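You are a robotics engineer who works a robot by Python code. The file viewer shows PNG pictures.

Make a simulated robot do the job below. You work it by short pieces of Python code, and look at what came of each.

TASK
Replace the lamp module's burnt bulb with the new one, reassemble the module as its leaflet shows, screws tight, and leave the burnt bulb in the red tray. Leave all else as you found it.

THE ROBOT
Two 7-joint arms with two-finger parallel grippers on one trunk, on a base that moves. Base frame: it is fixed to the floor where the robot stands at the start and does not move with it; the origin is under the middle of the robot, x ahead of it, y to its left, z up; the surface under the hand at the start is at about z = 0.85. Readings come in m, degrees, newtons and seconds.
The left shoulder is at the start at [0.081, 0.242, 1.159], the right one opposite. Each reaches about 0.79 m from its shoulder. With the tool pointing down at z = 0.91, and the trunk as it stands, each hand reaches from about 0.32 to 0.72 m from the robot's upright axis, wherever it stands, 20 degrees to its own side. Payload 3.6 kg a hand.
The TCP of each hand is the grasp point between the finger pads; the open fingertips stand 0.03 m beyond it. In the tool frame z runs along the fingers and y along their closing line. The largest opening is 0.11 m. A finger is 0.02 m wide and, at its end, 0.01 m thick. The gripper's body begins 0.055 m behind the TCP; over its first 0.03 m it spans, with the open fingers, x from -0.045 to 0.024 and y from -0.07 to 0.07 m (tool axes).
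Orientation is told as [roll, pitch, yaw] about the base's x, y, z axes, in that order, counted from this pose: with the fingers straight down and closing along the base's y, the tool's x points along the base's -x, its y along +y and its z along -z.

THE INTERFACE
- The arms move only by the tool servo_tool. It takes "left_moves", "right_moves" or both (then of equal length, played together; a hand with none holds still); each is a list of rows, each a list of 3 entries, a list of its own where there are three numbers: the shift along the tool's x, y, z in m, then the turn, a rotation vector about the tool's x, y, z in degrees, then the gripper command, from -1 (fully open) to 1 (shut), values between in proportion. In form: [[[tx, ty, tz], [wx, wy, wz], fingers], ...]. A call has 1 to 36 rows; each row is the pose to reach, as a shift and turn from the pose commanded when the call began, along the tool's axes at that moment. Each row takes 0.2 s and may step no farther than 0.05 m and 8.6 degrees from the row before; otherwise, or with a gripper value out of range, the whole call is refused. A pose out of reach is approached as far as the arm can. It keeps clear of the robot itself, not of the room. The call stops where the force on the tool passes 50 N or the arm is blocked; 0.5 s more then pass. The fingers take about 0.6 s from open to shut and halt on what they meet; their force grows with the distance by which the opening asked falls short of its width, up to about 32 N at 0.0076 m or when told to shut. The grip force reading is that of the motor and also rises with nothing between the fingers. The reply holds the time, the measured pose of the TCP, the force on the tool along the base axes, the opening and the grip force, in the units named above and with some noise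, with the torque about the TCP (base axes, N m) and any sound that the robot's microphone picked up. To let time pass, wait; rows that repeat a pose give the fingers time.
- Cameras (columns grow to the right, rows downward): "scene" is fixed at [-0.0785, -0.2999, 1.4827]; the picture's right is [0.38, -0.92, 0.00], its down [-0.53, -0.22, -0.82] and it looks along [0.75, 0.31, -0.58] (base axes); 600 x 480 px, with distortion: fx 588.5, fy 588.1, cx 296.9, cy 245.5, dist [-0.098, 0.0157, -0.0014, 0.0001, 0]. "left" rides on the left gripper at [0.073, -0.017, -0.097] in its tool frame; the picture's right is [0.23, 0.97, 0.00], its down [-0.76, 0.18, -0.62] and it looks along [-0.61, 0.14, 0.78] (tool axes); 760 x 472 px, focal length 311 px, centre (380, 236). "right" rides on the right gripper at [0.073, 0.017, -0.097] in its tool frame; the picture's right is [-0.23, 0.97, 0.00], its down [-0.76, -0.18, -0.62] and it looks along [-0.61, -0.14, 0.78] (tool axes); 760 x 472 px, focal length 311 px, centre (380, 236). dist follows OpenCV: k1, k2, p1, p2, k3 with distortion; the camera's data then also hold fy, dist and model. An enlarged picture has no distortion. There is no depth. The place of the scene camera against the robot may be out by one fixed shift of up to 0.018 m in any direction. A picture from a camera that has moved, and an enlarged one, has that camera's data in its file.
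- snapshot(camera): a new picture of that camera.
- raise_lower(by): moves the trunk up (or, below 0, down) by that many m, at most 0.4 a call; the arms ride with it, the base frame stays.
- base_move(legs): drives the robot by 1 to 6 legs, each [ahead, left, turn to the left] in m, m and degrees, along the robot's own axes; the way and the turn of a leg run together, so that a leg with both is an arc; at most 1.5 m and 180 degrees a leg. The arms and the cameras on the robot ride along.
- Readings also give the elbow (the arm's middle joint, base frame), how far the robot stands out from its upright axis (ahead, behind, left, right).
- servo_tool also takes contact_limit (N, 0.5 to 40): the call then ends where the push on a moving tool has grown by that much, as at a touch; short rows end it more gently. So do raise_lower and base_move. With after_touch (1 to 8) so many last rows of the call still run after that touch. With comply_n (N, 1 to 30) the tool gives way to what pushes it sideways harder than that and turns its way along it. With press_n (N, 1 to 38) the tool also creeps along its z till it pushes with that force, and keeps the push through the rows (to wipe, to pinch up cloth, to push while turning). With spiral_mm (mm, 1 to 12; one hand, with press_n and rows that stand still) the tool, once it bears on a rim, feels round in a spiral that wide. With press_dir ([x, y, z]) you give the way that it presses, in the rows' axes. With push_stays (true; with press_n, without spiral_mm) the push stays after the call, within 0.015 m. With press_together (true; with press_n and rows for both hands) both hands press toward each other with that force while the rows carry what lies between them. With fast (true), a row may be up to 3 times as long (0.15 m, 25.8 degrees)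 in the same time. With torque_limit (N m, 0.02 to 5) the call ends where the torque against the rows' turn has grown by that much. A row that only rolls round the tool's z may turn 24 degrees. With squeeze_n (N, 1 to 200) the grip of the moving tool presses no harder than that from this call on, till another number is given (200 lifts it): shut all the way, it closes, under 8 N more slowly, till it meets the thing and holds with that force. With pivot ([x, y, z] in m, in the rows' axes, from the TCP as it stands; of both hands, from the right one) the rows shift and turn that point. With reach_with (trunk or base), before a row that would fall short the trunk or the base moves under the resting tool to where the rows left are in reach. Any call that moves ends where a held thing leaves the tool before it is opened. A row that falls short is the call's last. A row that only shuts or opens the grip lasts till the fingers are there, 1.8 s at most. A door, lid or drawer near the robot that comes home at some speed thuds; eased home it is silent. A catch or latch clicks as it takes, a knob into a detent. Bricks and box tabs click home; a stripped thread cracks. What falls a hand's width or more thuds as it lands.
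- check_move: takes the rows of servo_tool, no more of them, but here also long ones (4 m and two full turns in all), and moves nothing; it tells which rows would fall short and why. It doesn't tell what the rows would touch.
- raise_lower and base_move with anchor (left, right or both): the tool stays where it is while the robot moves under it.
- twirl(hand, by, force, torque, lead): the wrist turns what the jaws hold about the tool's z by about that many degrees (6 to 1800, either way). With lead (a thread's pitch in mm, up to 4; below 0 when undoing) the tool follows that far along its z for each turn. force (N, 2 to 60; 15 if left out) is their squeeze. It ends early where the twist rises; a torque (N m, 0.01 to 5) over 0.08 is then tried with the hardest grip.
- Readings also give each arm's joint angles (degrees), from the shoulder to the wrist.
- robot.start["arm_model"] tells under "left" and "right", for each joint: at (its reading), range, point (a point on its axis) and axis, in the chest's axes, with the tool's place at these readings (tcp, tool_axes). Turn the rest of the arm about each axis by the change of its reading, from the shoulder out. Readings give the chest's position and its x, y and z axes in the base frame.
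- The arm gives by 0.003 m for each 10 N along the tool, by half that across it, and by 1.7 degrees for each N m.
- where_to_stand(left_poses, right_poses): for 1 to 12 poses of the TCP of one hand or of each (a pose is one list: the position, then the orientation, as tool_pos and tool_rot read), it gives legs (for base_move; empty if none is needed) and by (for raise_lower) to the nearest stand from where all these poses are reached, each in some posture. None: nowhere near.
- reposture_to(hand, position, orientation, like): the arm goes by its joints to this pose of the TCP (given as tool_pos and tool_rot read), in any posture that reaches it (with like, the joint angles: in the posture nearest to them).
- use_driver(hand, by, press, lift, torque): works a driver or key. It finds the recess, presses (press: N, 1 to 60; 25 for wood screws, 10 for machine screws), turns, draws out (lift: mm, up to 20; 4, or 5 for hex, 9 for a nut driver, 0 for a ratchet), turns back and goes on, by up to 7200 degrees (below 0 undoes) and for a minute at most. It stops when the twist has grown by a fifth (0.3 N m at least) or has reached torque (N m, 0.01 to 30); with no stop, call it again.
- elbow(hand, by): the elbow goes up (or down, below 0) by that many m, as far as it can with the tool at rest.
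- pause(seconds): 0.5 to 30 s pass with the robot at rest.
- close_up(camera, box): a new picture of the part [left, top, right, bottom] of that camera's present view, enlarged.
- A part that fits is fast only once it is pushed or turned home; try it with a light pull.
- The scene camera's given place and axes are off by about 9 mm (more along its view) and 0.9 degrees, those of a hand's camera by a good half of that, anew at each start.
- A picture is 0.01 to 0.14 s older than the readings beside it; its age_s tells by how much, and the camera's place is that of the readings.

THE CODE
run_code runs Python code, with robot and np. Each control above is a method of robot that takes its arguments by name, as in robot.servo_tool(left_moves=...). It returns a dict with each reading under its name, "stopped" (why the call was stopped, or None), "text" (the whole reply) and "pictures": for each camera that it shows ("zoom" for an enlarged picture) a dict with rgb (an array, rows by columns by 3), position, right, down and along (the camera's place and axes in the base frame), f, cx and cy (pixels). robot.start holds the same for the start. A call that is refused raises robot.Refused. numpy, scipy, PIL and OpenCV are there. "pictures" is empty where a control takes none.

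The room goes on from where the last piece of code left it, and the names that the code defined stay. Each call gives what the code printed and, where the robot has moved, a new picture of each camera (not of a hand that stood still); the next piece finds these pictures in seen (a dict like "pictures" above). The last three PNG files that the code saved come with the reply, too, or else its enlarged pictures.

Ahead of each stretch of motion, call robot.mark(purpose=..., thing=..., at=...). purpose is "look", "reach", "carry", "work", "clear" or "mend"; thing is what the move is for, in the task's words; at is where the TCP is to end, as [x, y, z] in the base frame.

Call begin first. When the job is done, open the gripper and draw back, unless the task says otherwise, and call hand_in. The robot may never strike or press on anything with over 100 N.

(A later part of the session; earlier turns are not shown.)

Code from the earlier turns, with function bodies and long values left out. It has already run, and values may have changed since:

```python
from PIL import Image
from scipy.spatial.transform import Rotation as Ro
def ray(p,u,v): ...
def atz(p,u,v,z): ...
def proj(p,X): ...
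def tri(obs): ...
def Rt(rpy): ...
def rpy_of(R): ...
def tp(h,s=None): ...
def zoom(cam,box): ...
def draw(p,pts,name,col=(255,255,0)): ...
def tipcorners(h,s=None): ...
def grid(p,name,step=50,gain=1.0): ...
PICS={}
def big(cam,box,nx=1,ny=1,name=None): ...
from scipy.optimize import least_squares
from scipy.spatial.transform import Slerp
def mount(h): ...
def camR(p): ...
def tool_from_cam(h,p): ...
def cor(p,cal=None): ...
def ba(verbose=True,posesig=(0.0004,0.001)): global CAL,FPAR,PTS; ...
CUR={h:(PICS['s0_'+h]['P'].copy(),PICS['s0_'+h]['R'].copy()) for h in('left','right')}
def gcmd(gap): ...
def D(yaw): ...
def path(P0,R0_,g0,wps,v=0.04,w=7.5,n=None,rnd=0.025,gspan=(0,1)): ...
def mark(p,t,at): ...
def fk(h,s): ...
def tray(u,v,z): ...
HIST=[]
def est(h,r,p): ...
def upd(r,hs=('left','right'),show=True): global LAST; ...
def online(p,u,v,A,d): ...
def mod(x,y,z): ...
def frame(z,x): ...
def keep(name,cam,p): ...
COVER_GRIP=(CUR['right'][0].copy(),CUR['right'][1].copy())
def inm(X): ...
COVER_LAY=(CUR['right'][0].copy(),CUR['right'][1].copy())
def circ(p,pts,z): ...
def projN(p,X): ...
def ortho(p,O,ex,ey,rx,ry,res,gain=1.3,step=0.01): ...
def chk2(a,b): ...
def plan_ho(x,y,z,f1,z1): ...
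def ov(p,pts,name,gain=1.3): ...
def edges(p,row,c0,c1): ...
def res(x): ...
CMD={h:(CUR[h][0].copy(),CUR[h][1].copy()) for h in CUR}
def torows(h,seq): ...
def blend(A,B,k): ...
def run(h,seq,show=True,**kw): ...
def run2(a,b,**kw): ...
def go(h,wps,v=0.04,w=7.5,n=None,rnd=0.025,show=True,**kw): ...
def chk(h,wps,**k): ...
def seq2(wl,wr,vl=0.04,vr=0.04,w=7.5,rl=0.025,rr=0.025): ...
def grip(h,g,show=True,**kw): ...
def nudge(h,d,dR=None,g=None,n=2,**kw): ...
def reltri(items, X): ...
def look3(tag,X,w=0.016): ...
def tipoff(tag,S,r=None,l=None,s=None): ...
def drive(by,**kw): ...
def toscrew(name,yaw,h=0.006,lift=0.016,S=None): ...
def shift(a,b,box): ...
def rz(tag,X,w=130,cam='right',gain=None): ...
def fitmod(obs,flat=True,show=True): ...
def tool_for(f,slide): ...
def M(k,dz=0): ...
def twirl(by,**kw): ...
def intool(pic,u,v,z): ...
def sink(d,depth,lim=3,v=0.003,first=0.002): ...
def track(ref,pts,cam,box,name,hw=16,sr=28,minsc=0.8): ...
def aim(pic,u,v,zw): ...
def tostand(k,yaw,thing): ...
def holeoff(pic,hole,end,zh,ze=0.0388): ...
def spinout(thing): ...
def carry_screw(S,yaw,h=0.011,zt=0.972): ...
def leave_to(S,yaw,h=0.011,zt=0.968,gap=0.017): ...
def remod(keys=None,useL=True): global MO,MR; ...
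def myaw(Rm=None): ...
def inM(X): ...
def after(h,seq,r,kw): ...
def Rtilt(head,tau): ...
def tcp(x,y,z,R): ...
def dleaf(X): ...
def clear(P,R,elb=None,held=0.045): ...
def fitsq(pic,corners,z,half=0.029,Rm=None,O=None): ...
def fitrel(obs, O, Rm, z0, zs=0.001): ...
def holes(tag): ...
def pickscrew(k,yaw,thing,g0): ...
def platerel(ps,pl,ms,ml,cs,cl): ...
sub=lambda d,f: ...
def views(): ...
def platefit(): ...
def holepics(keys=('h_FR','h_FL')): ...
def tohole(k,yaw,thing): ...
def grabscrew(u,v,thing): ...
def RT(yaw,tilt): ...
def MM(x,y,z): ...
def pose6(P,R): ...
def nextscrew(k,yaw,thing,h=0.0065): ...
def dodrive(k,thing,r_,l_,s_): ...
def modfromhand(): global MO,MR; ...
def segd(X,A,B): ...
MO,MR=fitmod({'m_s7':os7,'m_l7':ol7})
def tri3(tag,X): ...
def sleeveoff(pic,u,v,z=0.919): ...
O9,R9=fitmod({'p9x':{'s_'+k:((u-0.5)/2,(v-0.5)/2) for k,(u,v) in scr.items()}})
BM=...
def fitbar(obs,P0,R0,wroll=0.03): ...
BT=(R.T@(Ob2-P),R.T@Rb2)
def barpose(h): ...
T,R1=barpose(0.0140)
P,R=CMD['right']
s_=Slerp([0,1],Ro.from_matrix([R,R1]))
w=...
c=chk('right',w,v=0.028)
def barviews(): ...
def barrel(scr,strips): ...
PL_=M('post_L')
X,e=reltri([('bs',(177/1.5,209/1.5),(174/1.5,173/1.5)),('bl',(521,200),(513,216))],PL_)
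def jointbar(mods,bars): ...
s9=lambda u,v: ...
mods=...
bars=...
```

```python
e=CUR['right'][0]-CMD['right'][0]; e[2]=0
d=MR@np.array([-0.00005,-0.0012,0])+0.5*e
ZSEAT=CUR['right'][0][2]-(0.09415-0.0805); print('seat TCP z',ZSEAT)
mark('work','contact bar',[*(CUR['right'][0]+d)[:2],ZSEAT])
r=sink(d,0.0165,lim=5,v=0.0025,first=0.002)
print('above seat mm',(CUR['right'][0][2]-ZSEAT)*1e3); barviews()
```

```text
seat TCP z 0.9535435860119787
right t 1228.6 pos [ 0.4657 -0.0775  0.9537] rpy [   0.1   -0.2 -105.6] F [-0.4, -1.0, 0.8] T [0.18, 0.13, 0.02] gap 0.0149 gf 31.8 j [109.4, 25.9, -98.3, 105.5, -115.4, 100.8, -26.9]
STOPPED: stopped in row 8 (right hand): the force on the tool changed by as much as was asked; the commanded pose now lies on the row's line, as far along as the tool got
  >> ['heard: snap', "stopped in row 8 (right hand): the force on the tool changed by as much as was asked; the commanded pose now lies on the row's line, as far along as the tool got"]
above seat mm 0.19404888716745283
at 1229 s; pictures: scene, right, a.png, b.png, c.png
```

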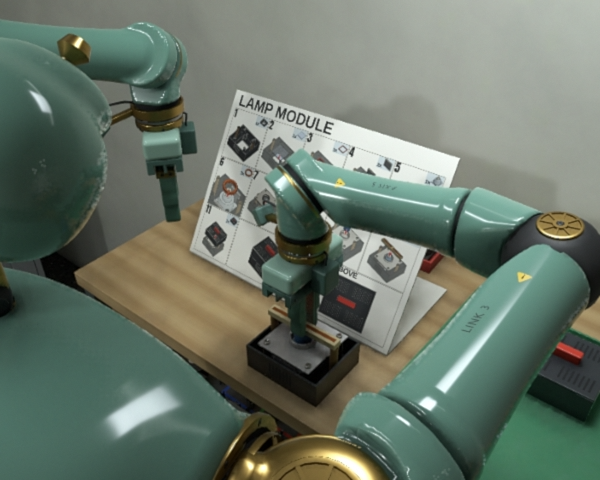

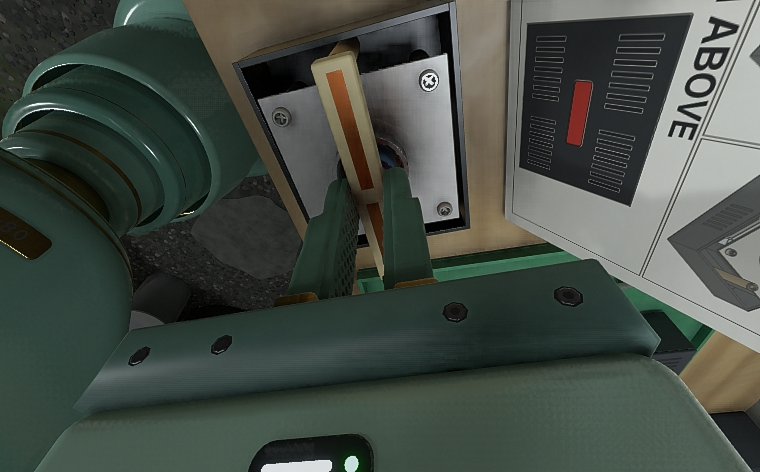

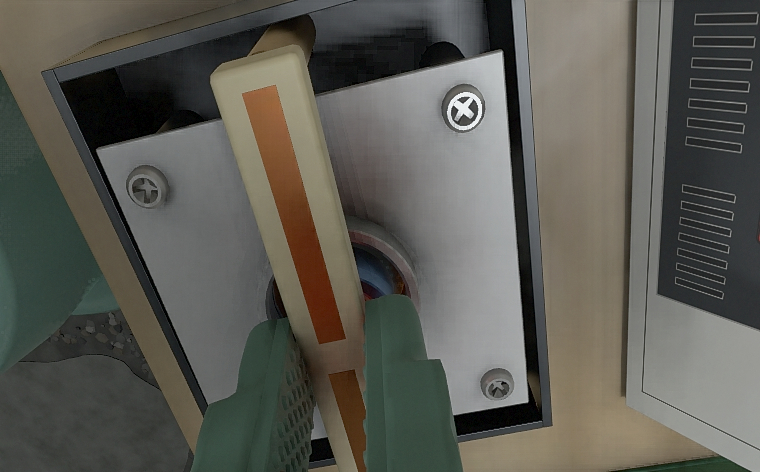

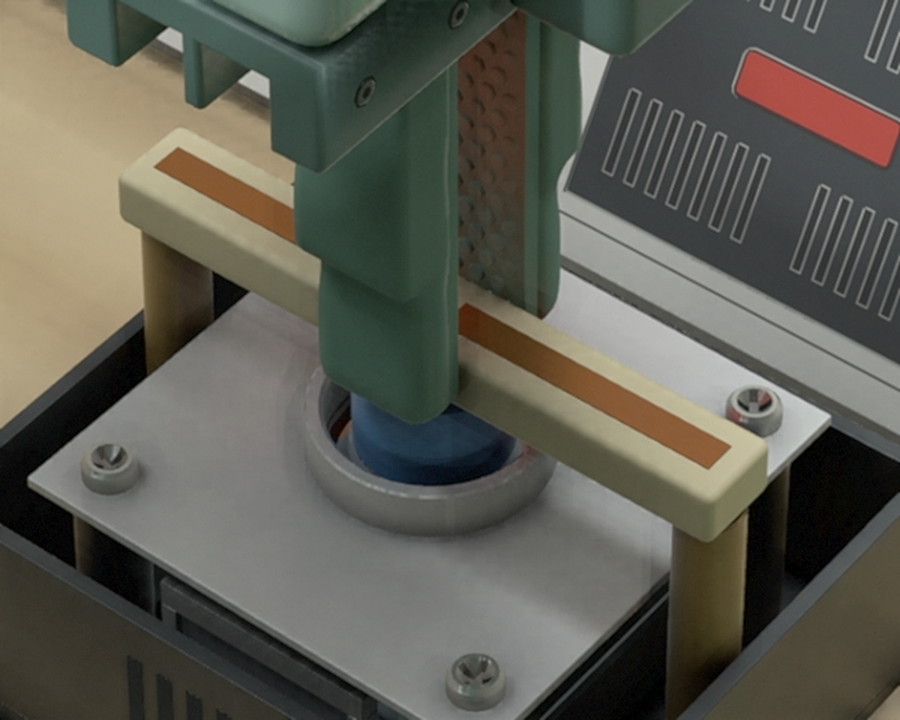

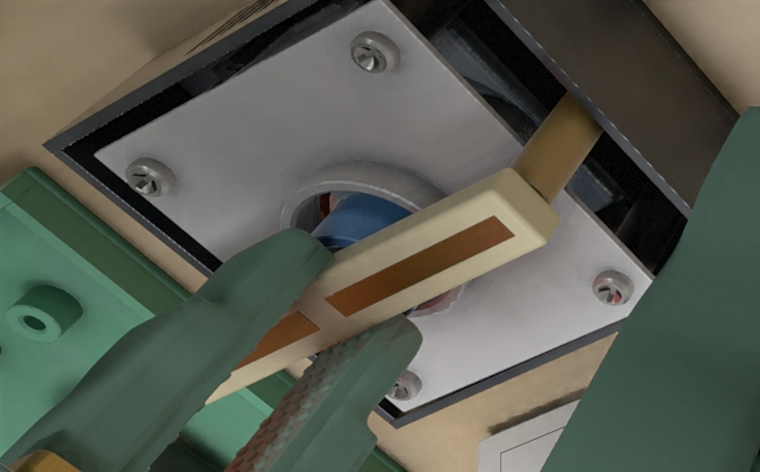

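```python
print(COVER_LAY,COVER_GRIP)
for r_,c_ in HIST:
    if 0<r_.get('time',0)<30 and 'right_joint angles' in r_: print(r_['time'],c_['right'][0].round(4),rpy_of(c_['right'][1]).round(1),r_['right_finger_gap'],r_['right_grip_force'],r_['right_ft_force'])
mark('clear','contact bar',CUR['right'][0]+[0,0,0.03]); grip('right',gcmd(0.032))
P,R=CMD['right']; T=COVER_LAY[0]+[0,0,0.016]; R1=D(-106.9)
w=[(P+[0,0,0.03],None,None),(np.array([*(0.25*P+0.75*T)[:2],0.99]),R1,None),(T,R1,gcmd(0.034))]
c=chk('right',w,v=0.035); print(c)
if c.startswith('every'):
    mark('reach','cover',COVER_LAY[0]); go('right',w,v=0.035,rnd=0.02)
    z=big('right',[200,40,560,264],name='cv1'); Image.fromarray((255*(z['rgb']/255.)**0.6).astype(np.uint8)).save('a.png')
    z=big('scene',[235,290,375,402],name='m_s8'); Image.fromarray((255*(z['rgb']/255.)**0.7).astype(np.uint8)).save('b.png')
    z=big('left',[90,120,270,280],name='m_l8'); Image.fromarray((255*(z['rgb']/255.)**0.7).astype(np.uint8)).save('c.png')
```

```text
(array([ 0.5675, -0.4166,  0.9345]), array([[ 0.2912,  0.9566,  0.004 ],
       [ 0.9567, -0.2912, -0.0028],
       [-0.0015,  0.0047, -1.    ]])) (array([ 0.4656, -0.0757,  0.9687]), array([[ 0.2678,  0.9635,  0.0017],
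       [ 0.9635, -0.2678,  0.0046],
       [ 0.0049,  0.0004, -1.    ]]))
7.9 [ 0.4661 -0.0746  0.9682] [   0.1    0.3 -105.5] 0.0135 20.4 [0.8, 0.0, -1.0]
9.3 [ 0.4658 -0.074   1.0354] [  -0.1    0.2 -105.5] 0.0135 20.7 [-0.5, -0.7, -5.1]
10.6 [ 0.4677 -0.0759  0.9748] [  -0.     0.2 -105.5] 0.0135 21.3 [1.0, -0.1, -6.1]
12.0 [ 0.4654 -0.0756  0.9686] [  -0.     0.3 -105.5] 0.0135 20.6 [0.3, -0.3, -4.9]
16.0 [ 0.4655 -0.0756  0.9685] [  -0.1    0.3 -105.5] 0.0135 20.8 [0.3, 0.4, -3.7]
18.2 [ 0.4655 -0.0756  0.9685] [  -0.1    0.3 -105.5] 0.0135 20.4 [0.4, 0.3, -4.8]
19.2 [ 0.4656 -0.0757  0.9687] [   0.     0.3 -105.5] 0.0135 20.5 [0.9, -0.4, -4.4]
20.9 [ 0.4654 -0.0766  0.9857] [   0.     0.2 -105.6] 0.0135 20.3 [0.2, -0.5, -0.1]
24.2 [ 0.5665 -0.4135  0.9423] [   0.3   -0.1 -106.9] 0.0135 19.9 [0.1, -0.7, -0.9]
25.5 [ 0.5675 -0.416   0.9365] [   0.3   -0.1 -106.9] 0.0135 20.2 [-0.2, -0.5, -1.2]
26.8 [ 0.5675 -0.4166  0.9345] [   0.3   -0.1 -106.9] 0.0135 20.2 [0.5, -0.2, -1.3]
27.9 [ 0.5675 -0.4168  0.9347] [   0.3   -0.1 -106.9] 0.0325 0.0 [0.6, -0.4, 0.1]
right t 1229.3 pos [ 0.4658 -0.0776  0.9534] rpy [   0.1   -0.2 -105.5] F [0.1, 0.6, -0.5] T [0.01, -0.02, 0.01] gap 0.032 gf 0.1 j [109.3, 25.9, -98.3, 105.5, -115.4, 100.8, -27.0]
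every row is in reach
right t 1232.5 pos [ 0.5679 -0.4156  0.9511] rpy [  -0.1   -0.2 -106.9] F [0.2, -0.1, -0.1] T [0.01, 0.0, -0.02] gap 0.0343 gf 0.0 j [113.9, 55.1, -109.3, 76.0, -111.8, 100.4, -85.0]
   err mm right [0.3 1.  0.6]
at 1233 s; pictures: scene, right, a.png, b.png, c.png
```

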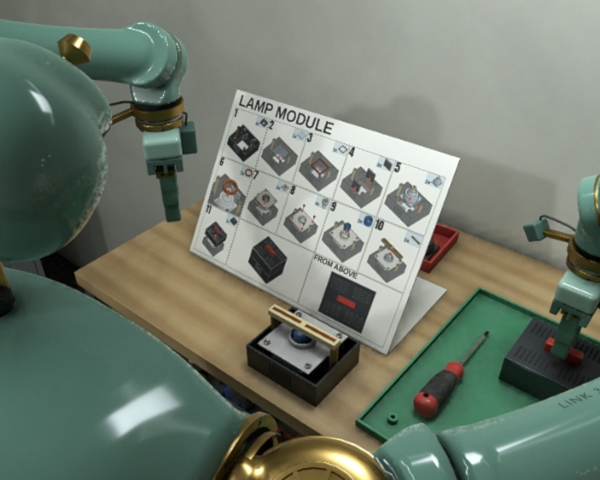

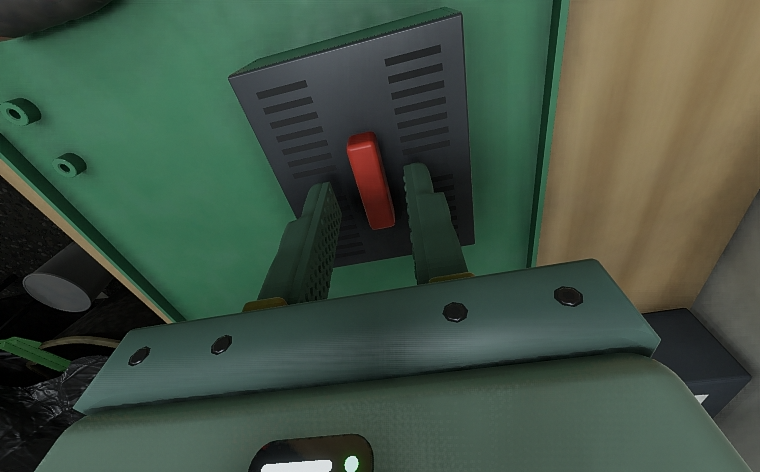

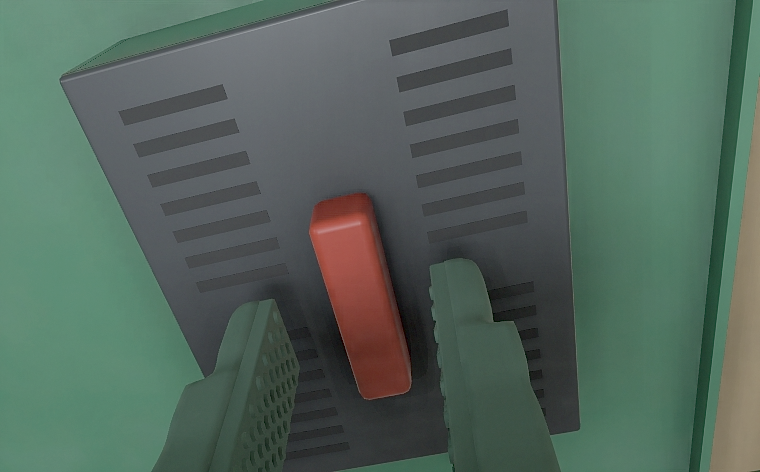

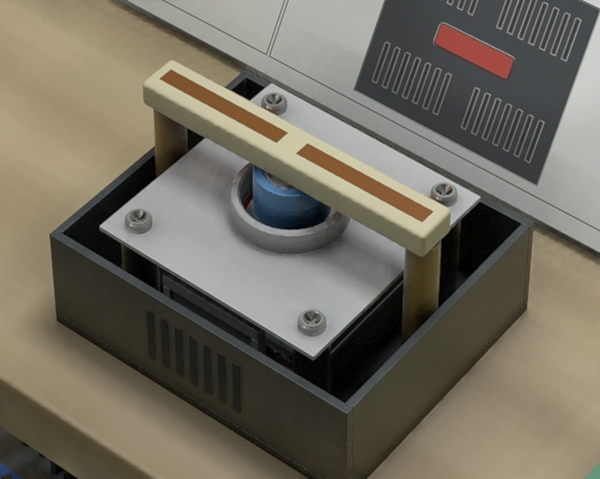

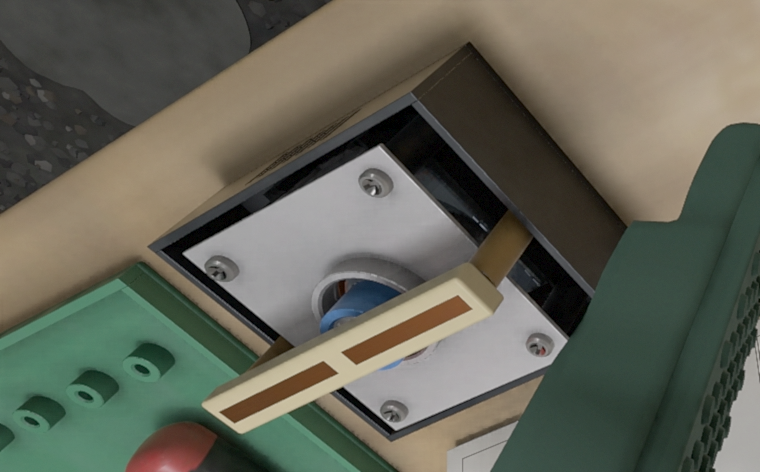

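```python
mods={'m_s8':{'r_FL':(50,235),'r_FR':(346,410),'r_BR':(532,221),'b_FL':(56,320),'b_BR':(526,307),'s_FL':(138,215),'s_FR':(312,317),'s_BR':(443,189),'s_BL':(274,100)},
      'm_l8':{'r_FL':(412,94),'r_FR':(148,247),'r_BR':(390,440),'b_FL':(471,42),'s_FL':(371,187),'s_FR':(216,271),'s_BL':(536,348),'s_BR':(390,413)}}
bars={'m_s8':{'no1':(159,79),'no2':(172,68),'ni1':(276,143),'ni2':(288,132),'fi1':(295,153),'fi2':(308,142),'fo1':(421,221),'fo2':(434,210)},
      'm_l8':{'no1':(458,295),'no2':(473,310),'ni1':(341,351),'ni2':(355,366),'fi1':(323,360),'fi2':(337,375),'fo1':(219,410),'fo2':(234,424)}}
x=jointbar(mods,bars)
keep('cv0','right',seen['right']); q=cor(PICS['cv0'])
for z in(0.900,0.901,0.902):
    A,B,C=[atz(q,u,v,z) for u,v in((228,77),(463,13),(474,243))]
    print(z,np.linalg.norm(A-B),np.linalg.norm(B-C),(A+C)/2,np.degrees(np.arctan2(*(B-A)[[1,0]])),np.degrees(np.arctan2(*(B-C)[[1,0]])))
remod()
```

```text
module [-0.0002  0.001   0.85  ] turn [0.   0.   0.05] rms mm 0.27
module [0.0012 0.0008 0.85  ] turn [ 0.    0.   -0.16] rms mm 0.38
bar in module [ 0.25 -0.14 80.36] [-0.04 -0.55 -0.13] rms 0.28
ends [array([ 0.54, -0.15, -7.97]), array([ 0.31, -0.15, -7.9 ])]
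0.9 0.10342309934001183 0.12262225978105513 [ 0.567 -0.418  0.9  ] -16.810595230262074 72.92486324293725
0.901 0.1027442679645547 0.12181741214256786 [ 0.5673 -0.4176  0.901 ] -16.810595230262074 72.92486324293722
0.902 0.10206543658909754 0.12101256450408059 [ 0.5676 -0.4171  0.902 ] -16.810595230262045 72.92486324293722
module [0.0009 0.0012 0.85  ] turn -0.08 n 10 res [0.  0.  0.2 0.1 0.1 0.2 0.1 0.1 0.  0.1]
at 1233 s; pictures: 1475_zoom.png, 1476_zoom.png
```

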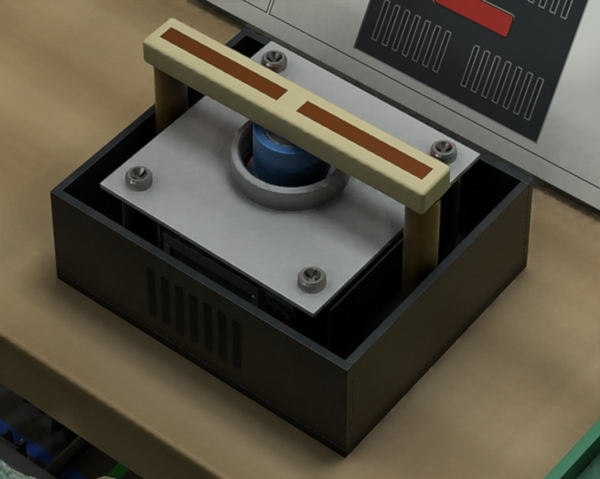

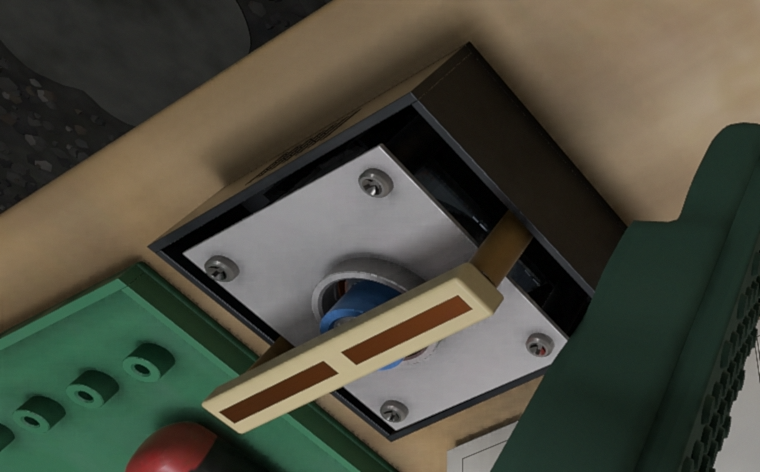

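```python
T=np.array([0.5671,-0.4178,0.9335]); R1=D(-106.95)
go('right',[(T+[0,0,0.006],R1,gcmd(0.026)),(T,R1,gcmd(0.024))],v=0.007,rnd=0.003,contact_limit=5)
print(CUR['right'][0]-T)
mark('work','cover',CUR['right'][0]); grip('right',1.0,squeeze_n=28)
z=big('right',[170,0,530,224],name='cv1'); Image.fromarray((255*(z['rgb']/255.)**0.6).astype(np.uint8)).save('a.png')
z=big('right',[330,130,560,273],name='cv2'); Image.fromarray((255*(z['rgb']/255.)**0.6).astype(np.uint8)).save('b.png')
```

```text
right t 1233.9 pos [ 0.5679 -0.4173  0.9337] rpy [  -0.1   -0.  -106.9] F [0.4, 0.3, -0.1] T [0.01, -0.02, -0.06] gap 0.024 gf 0.1 j [111.6, 55.4, -108.9, 76.0, -111.6, 97.9, -84.0]
   err mm right [0.8 0.5 0.2]
[0.0008 0.0005 0.0002]
right t 1234.8 pos [ 0.5679 -0.4171  0.934 ] rpy [  -0.    -0.  -106.9] F [-1.3, -0.5, 1.1] T [0.07, -0.06, 0.03] gap 0.0134 gf 26.4 j [111.6, 55.4, -108.9, 76.0, -111.6, 97.9, -83.9]
at 1235 s; pictures: scene, right, a.png, b.png
```

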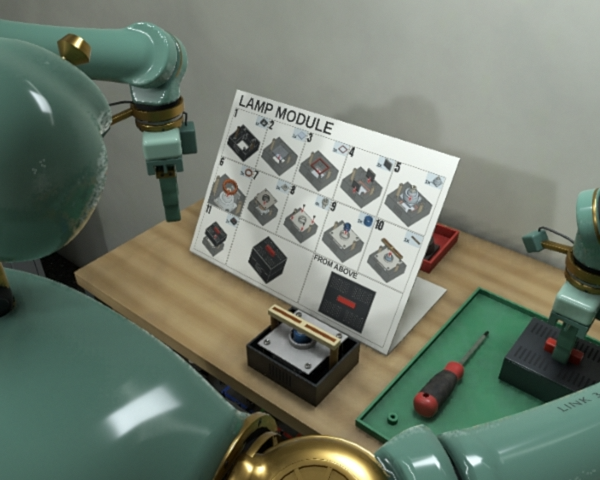

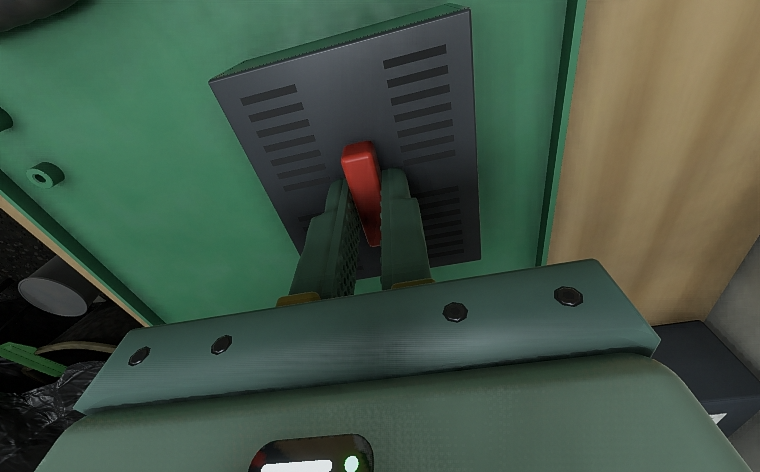

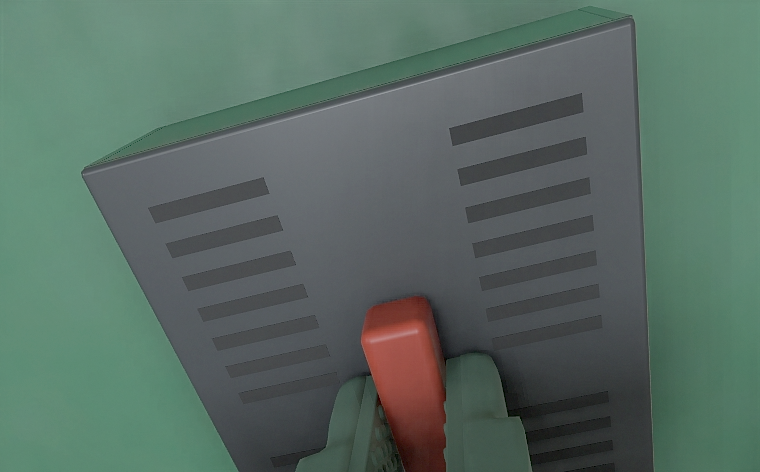

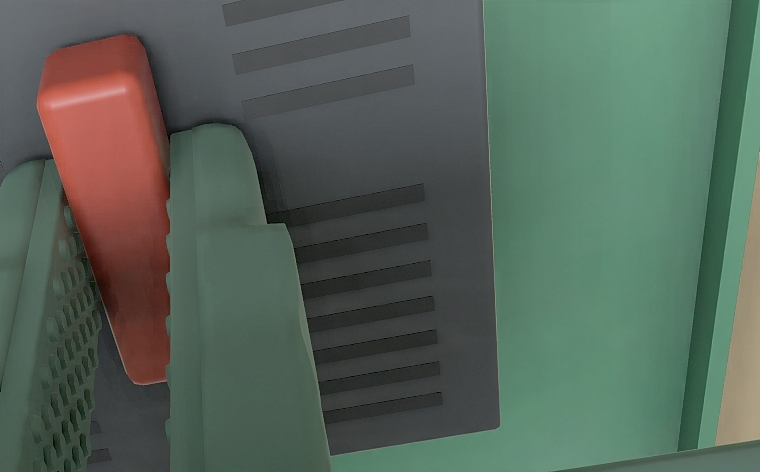

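```python
for z in(0.033,0.0335,0.034):
    A,B,C=intool('cv1',81,173,z),intool('cv1',635,18,z),intool('cv2',499,429,z)
    print(z,np.linalg.norm(A-B).round(4),np.linalg.norm(B-C).round(4),((A+C)/2).round(4),np.degrees(np.arctan2((B-A)[0],(B-A)[1])).round(2),np.degrees(np.arctan2(-(B-C)[1],(B-C)[0])).round(2))
q=cor(PICS['p9_r']); print('bar end',[ (R9.T@(atz(q,u/2,v/2,0.9295)-O9)*1e3).round(1) for u,v in((472,172),(620,135))])
CV_T=(intool('cv1',81,173,0.0338)+intool('cv2',499,429,0.0338))/2; print(CV_T)
def coverpose(h):
    Rt=D(myaw()-90); return MO+[0,0,0.085+h]-Rt@CV_T,Rt
T,R1=coverpose(0.049); P,R=CMD['right']; print(T,'lip z',T[2]-0.080)
w=[(P+[0,0,0.06],None,None),(mod(0.04,-0.19,1.04),R1,None),(T+[0,0,0.022],R1,None),(T,R1,None)]
seq=path(P,R,1.0,w,0.03,7.5,None,0.025)
for P_,R_,_ in seq:
    cs=np.array([inm(P_+R_@[sx*0.062,sy*0.052,0.08]) for sx in(-1,1) for sy in(-1,1)])
    print(inm(P_).round(3),'lip z',cs[:,2].min().round(3),'max y',cs[:,1].max().round(3),'leaflet gap',(0.086+0.61*(cs[:,2].min()-0.85)-cs[:,0].max()).round(3))
c=chk('right',w,v=0.03); print(c)
```

```text
0.033 0.1027 0.1228 [-0.0003 -0.0001  0.033 ] 0.35 0.12
0.0335 0.1031 0.1232 [-0.0006 -0.0002  0.0335] 0.35 0.12
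0.034 0.1034 0.1237 [-0.0009 -0.0003  0.034 ] 0.35 0.12
bar end [array([-7.1, 57. , 79.5]), array([ 8.8, 56.7, 79.5])]
[-0.0008 -0.0002  0.0338]
[ 0.4666 -0.0752  1.0178] lip z 0.9378000000000001
[ 0.19  -0.301  0.95 ] lip z 0.87 max y -0.238 leaflet gap -0.145
[ 0.189 -0.3    0.979] lip z 0.899 max y -0.237 leaflet gap -0.126
[ 0.176 -0.291  0.997] lip z 0.917 max y -0.228 leaflet gap -0.103
[ 0.154 -0.274  1.005] lip z 0.925 max y -0.211 leaflet gap -0.075
[ 0.13  -0.257  1.012] lip z 0.932 max y -0.194 leaflet gap -0.047
[ 0.107 -0.24   1.019] lip z 0.939 max y -0.177 leaflet gap -0.019
[ 0.084 -0.222  1.026] lip z 0.946 max y -0.16 leaflet gap 0.009
[ 0.06  -0.205  1.034] lip z 0.954 max y -0.143 leaflet gap 0.037
[ 0.042 -0.184  1.039] lip z 0.959 max y -0.122 leaflet gap 0.058
[ 0.033 -0.157  1.04 ] lip z 0.96 max y -0.095 leaflet gap 0.068
[ 0.027 -0.128  1.04 ] lip z 0.96 max y -0.066 leaflet gap 0.074
[ 0.021 -0.098  1.04 ] lip z 0.96 max y -0.036 leaflet gap 0.08
[ 0.015 -0.069  1.04 ] lip z 0.96 max y -0.007 leaflet gap 0.085
[ 0.01 -0.04  1.04] lip z 0.96 max y 0.022 leaflet gap 0.091
[ 0.004 -0.01   1.04 ] lip z 0.96 max y 0.052 leaflet gap 0.097
[0.001 0.002 1.028] lip z 0.948 max y 0.064 leaflet gap 0.093
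[0.001 0.002 1.018] lip z 0.938 max y 0.064 leaflet gap 0.086
every row is in reach
at 1235 s; pictures: scene
```

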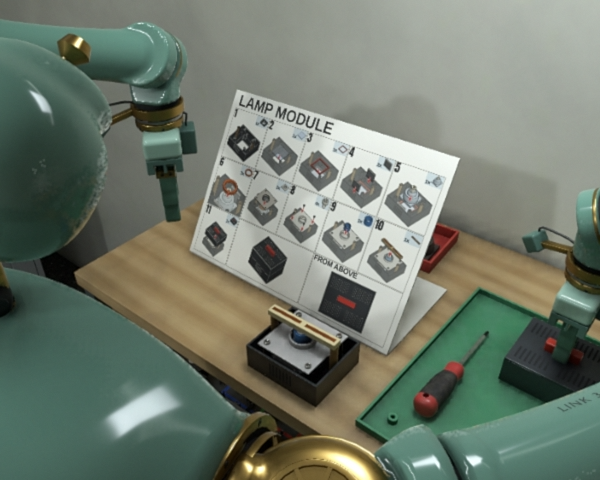

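```python
mark('carry','cover',coverpose(0)[0]); go('right',w,v=0.03,rnd=0.025)
def covviews():
    z=big('scene',[220,255,400,410],name='cs'); Image.fromarray((255*(z['rgb']/255.)**0.6).astype(np.uint8)).resize((z['rgb'].shape[1]*3//2,z['rgb'].shape[0]*3//2),Image.LANCZOS).save('b.png')
    z=big('left',[40,120,270,310],name='cl'); Image.fromarray((255*(z['rgb']/255.)**0.6).astype(np.uint8)).resize((z['rgb'].shape[1]*3//2,z['rgb'].shape[0]*3//2),Image.LANCZOS).save('c.png')
    z=big('right',[170,0,530,224],name='cr'); Image.fromarray((255*(z['rgb']/255.)**0.6).astype(np.uint8)).save('a.png')
covviews()
```

```text
right t 1238.6 pos [ 0.4659 -0.0768  1.0168] rpy [   0.4   -0.  -105.6] F [-0.2, -0.4, -1.3] T [-0.01, 0.01, -0.02] gap 0.0133 gf 26.9 j [117.0, 25.8, -95.7, 104.2, -110.1, 106.4, -30.9]
   err mm right [-0.7 -1.6 -1. ]
at 1239 s; pictures: scene, right, b.png, c.png, a.png
```

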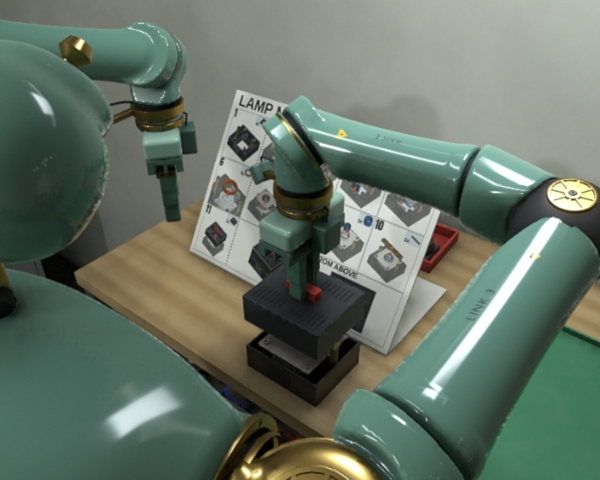

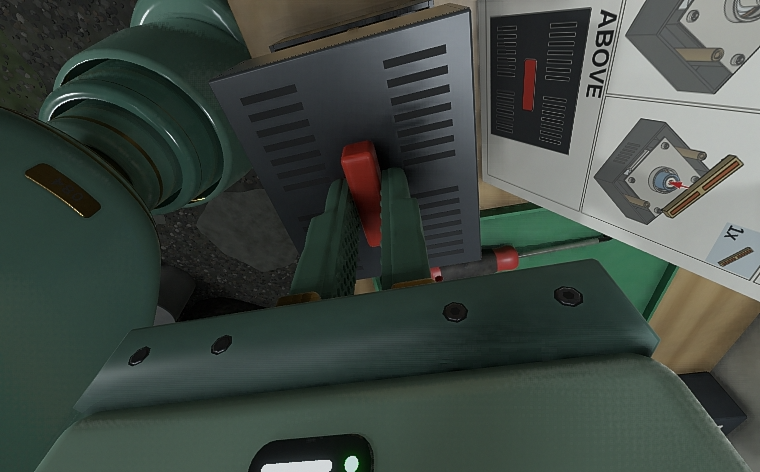

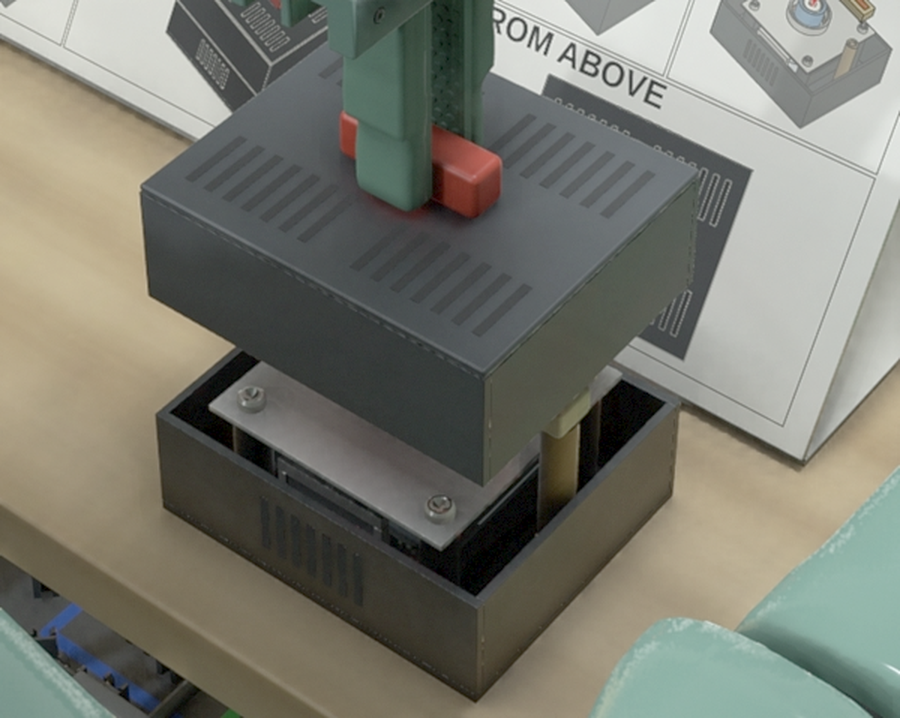

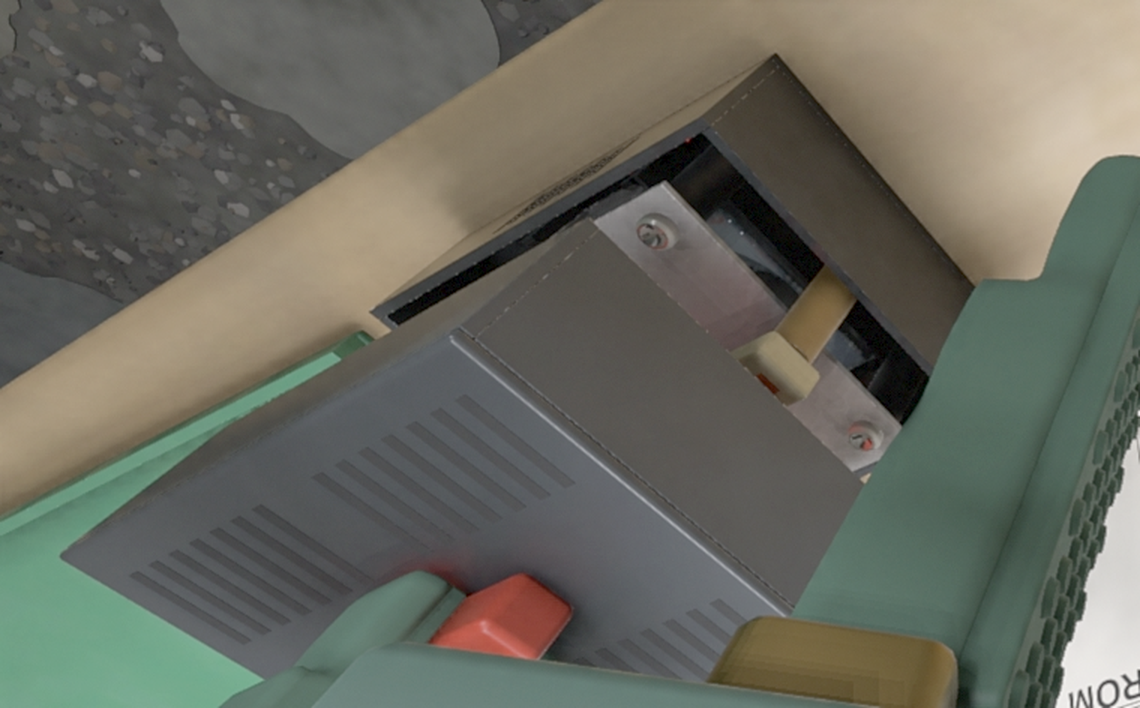

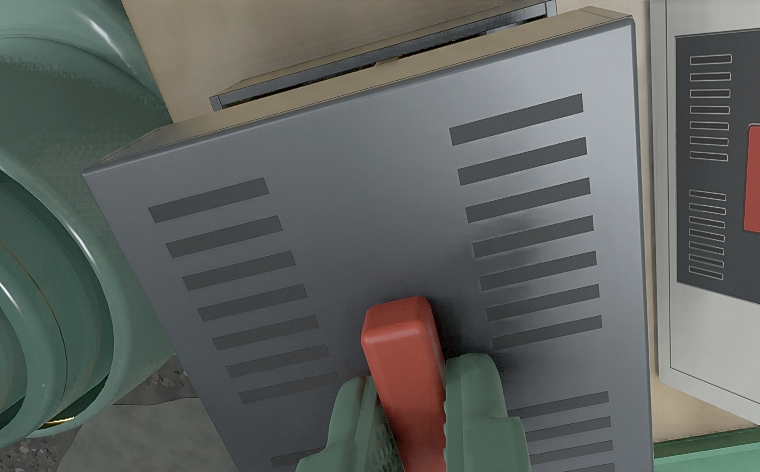

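```python
CM={}
for k,(sx,sy) in{'FL':(-1,1),'FR':(-1,-1),'BL':(1,1),'BR':(1,-1)}.items(): CM['t_'+k]=np.array([sx*0.0516,sy*0.0617,0.0425]); CM['u_'+k]=np.array([sx*0.0516,sy*0.0617,0.0])
def jointcov(mods,covs):
    Ms={k:(fitmod({k:v}) if v else (MO,MR)) for k,v in mods.items()}
    def res(x):
        r=[]
        for pic,d in covs.items():
            q=cor(PICS[pic]); Om,Rm=Ms[pic]
            for k,p in d.items():
                X=Om+Rm@(x[:3]+Ro.from_rotvec(x[3:]).apply(CM[k])); r+=list((proj(q,X)-p)*((X-q['position'])@q['along'])/q['f']*1e3)
        return np.array(r)
    s=least_squares(res,[0,0,0.08,0,0,0],x_scale=0.001); x=s.x
    print('cover bottom in module',(x[:3]*1e3).round(2),np.degrees(x[3:]).round(2),'rms',np.sqrt((s.fun**2).mean()).round(2)); return x
S9=lambda d:{k:s9(*v) for k,v in d.items()}
mods={'cs':S9({'r_FL':(156,416),'r_FR':(478,604),'r_BR':(681,403),'b_FL':(163,507),'b_FR':(476,701),'b_BR':(673,496),'s_FL':(251,395),'s_FR':(440,503)}),
      'cl':S9({'r_FL':(706,124),'b_FL':(777,53),'r_FR':(370,312),'s_FL':(652,236),'s_BL':(862,440)})}
covs={'cs':S9({'t_FL':(140,189),'t_FR':(485,378),'t_BR':(698,172),'u_FL':(149,295),'u_FR':(484,486),'u_BR':(689,283)}),'cl':S9({'t_FL':(451,337),'t_FR':(59,556),'u_FL':(591,218)})}
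x=jointcov(mods,covs)
P,R=CUR['right']; print('kinematic',inM(P+R@(CV_T+[0,0,0.0425]))*1e3)
q=cor(PICS['cr']); print('hand cam: rim FL seen',inM(atz(q,209,98,0.892))*1e3,'cover FL',inM(P+R@intool('cr',160,127,0.0763))*1e3, 'cover BL',inM(P+R@intool('cr',587,6,0.0763))*1e3,'rim BL',inM(atz(q,555,-1,0.892))*1e3)
print(CUR['right'][0]-CMD['right'][0])
```

```text
module [-0.0002  0.0007  0.85  ] turn [ 0.    0.   -0.13] rms mm 0.45
module [0.0012 0.0006 0.85  ] turn [ 0.    0.   -0.23] rms mm 0.54
cover bottom in module [ 0.59 -0.35 90.88] [ 0.16 -0.23  0.24] rms 0.38
kinematic [ 0.3054 -1.7631 90.4971]
hand cam: rim FL seen [-51.9785  60.504   42.    ] cover FL [-50.5132  60.2975  90.1088] cover BL [51.0915 60.7572 90.812 ] rim BL [50.935  60.8682 42.    ]
[-0.0004 -0.001  -0.0007]
at 1239 s; pictures: none, as the robot has not moved
```

```python
e=CUR['right'][0]-CMD['right'][0]; e[2]=0
d=-(MR@np.array([0.0006,-0.0004,0]))+0.6*e
ZS=CUR['right'][0][2]-(0.0909-0.0422); print('seat TCP z',ZS)
mark('work','cover',[*(CUR['right'][0]+d)[:2],ZS])
Pc,Rc=CMD['right']; Rv=D(myaw()-90-0.15)
seq=path(Pc,Rc,1.0,[(Pc+d+[0,0,-0.004],Rv,None),(np.array([*(Pc+d)[:2],ZS+0.009]),Rv,None)],v=0.005,rnd=0.001)
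Pe=seq[-1][0]; seq=seq[:-1]+[(Pe-[0,0,k*0.002],Rv,1.0) for k in range(0,7)]
r=run('right',seq,contact_limit=5)
print('above seat mm',(CUR['right'][0][2]-ZS)*1e3); covviews()
```

```text
seat TCP z 0.9680963529795259
right t 1242.1 pos [ 0.4649 -0.0765  0.9682] rpy [   0.1   -0.1 -105.5] F [-1.2, -0.3, 2.9] T [0.07, 0.08, -0.03] gap 0.0133 gf 26.5 j [111.6, 25.8, -98.0, 105.4, -113.6, 101.7, -27.5]
  >> ['heard: snap']
   err mm right [-0.8 -0.6  3.1]
above seat mm 0.06730467220217307
at 1242 s; pictures: scene, right, b.png, c.png, a.png
```

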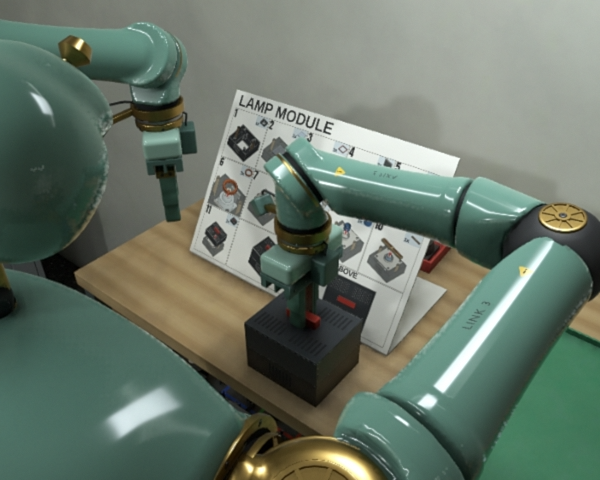

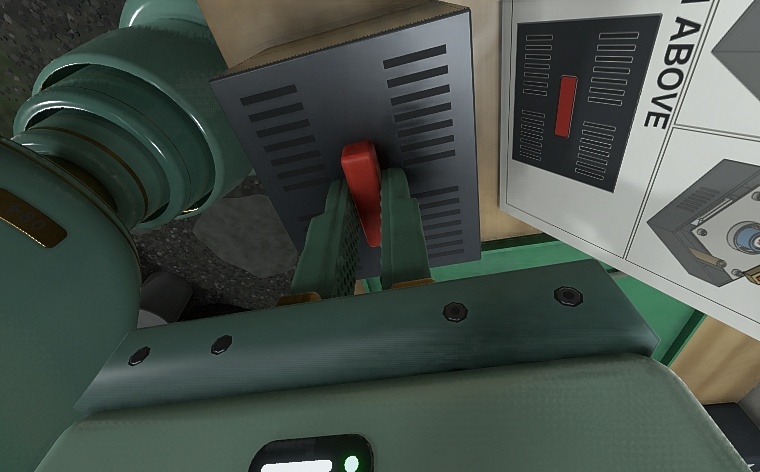

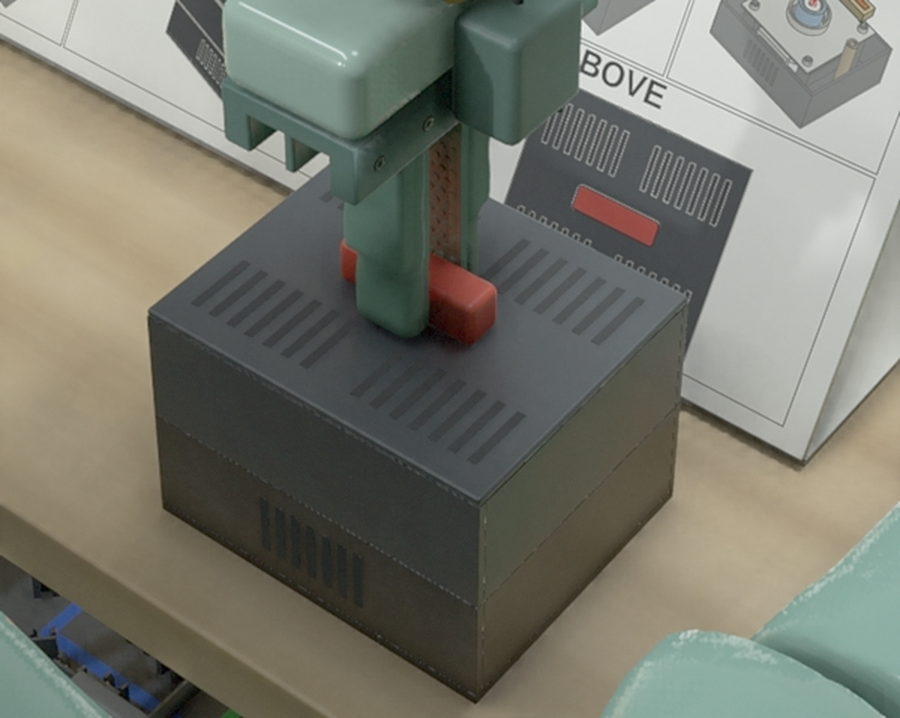

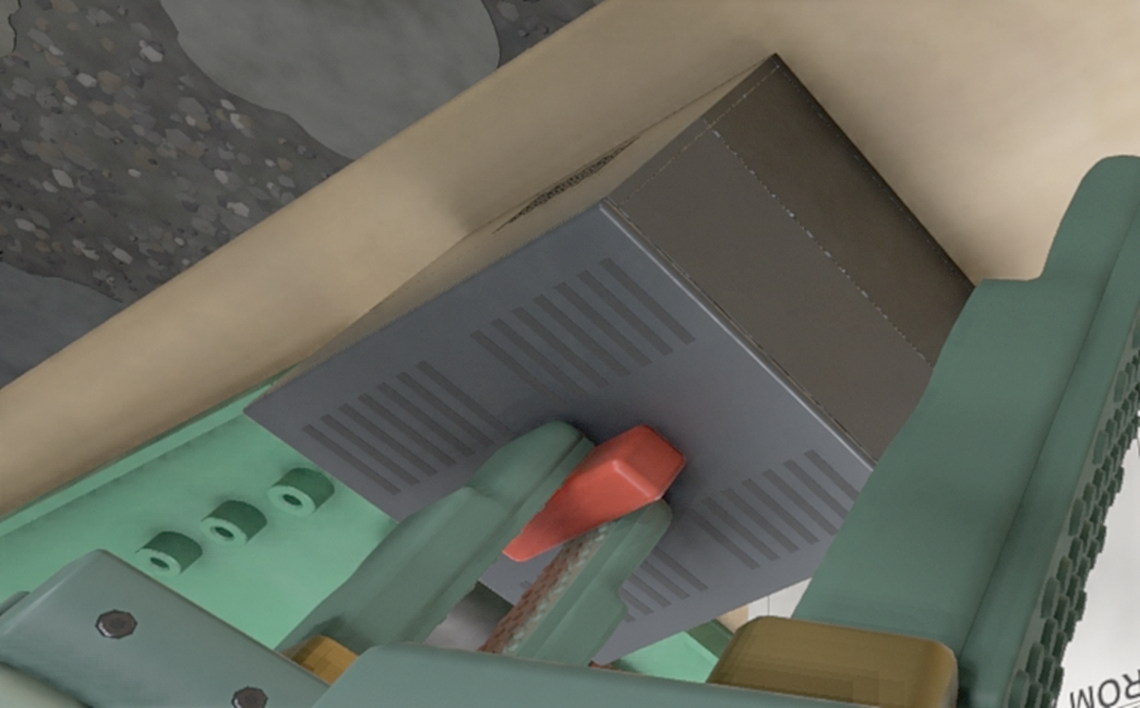

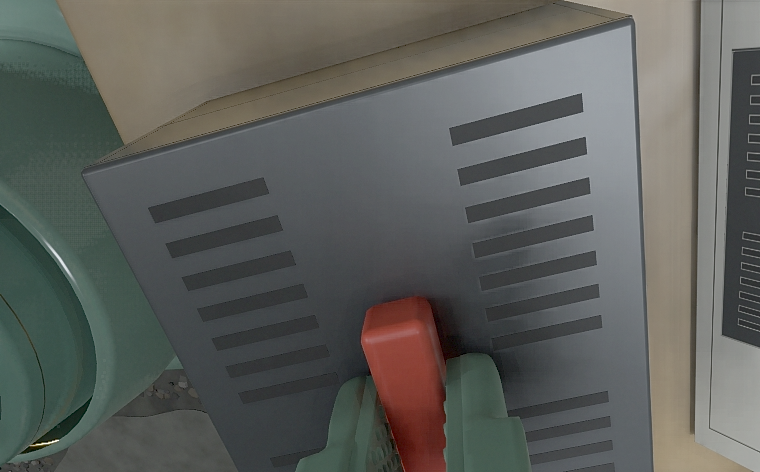

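```python
T=mod(0.02,-0.215,1.07)
mark('clear','cover',T); grip('right',gcmd(0.05),squeeze_n=200)
P,R=CMD['right']
w=[(P+[0,0,0.055],None,gcmd(0.06)),(T,None,gcmd(0.09))]
c=chk('right',w,v=0.03); print(c)
if c.startswith('every'): go('right',w,v=0.03,rnd=0.025)
now=robot.snapshot(camera='scene')['pictures']['scene']['rgb']; st=robot.start['pictures']['scene']['rgb']
Image.fromarray(np.hstack([st,now])).resize((1800,720),Image.LANCZOS).save('a.png')
z=big('scene',[400,200,500,280],name='red'); Image.fromarray(z['rgb']).save('b.png')
```

```text
right t 1243.1 pos [ 0.4658 -0.0761  0.968 ] rpy [   0.1   -0.1 -105.5] F [0.8, -0.1, 0.0] T [-0.01, -0.03, -0.02] gap 0.0506 gf 0.0 j [111.6, 25.8, -98.0, 105.3, -113.6, 101.6, -27.6]
every row is in reach
right t 1245.8 pos [ 0.4244 -0.2888  1.0701] rpy [   0.1   -0.  -105.8] F [-0.4, -0.5, -0.6] T [0.02, -0.01, 0.0] gap 0.0891 gf 0.1 j [132.4, 62.7, -102.7, 118.1, -111.1, 119.3, -59.8]
   err mm right [-2.4  0.5  0.1]
at 1246 s; pictures: scene, right, a.png, b.png
```

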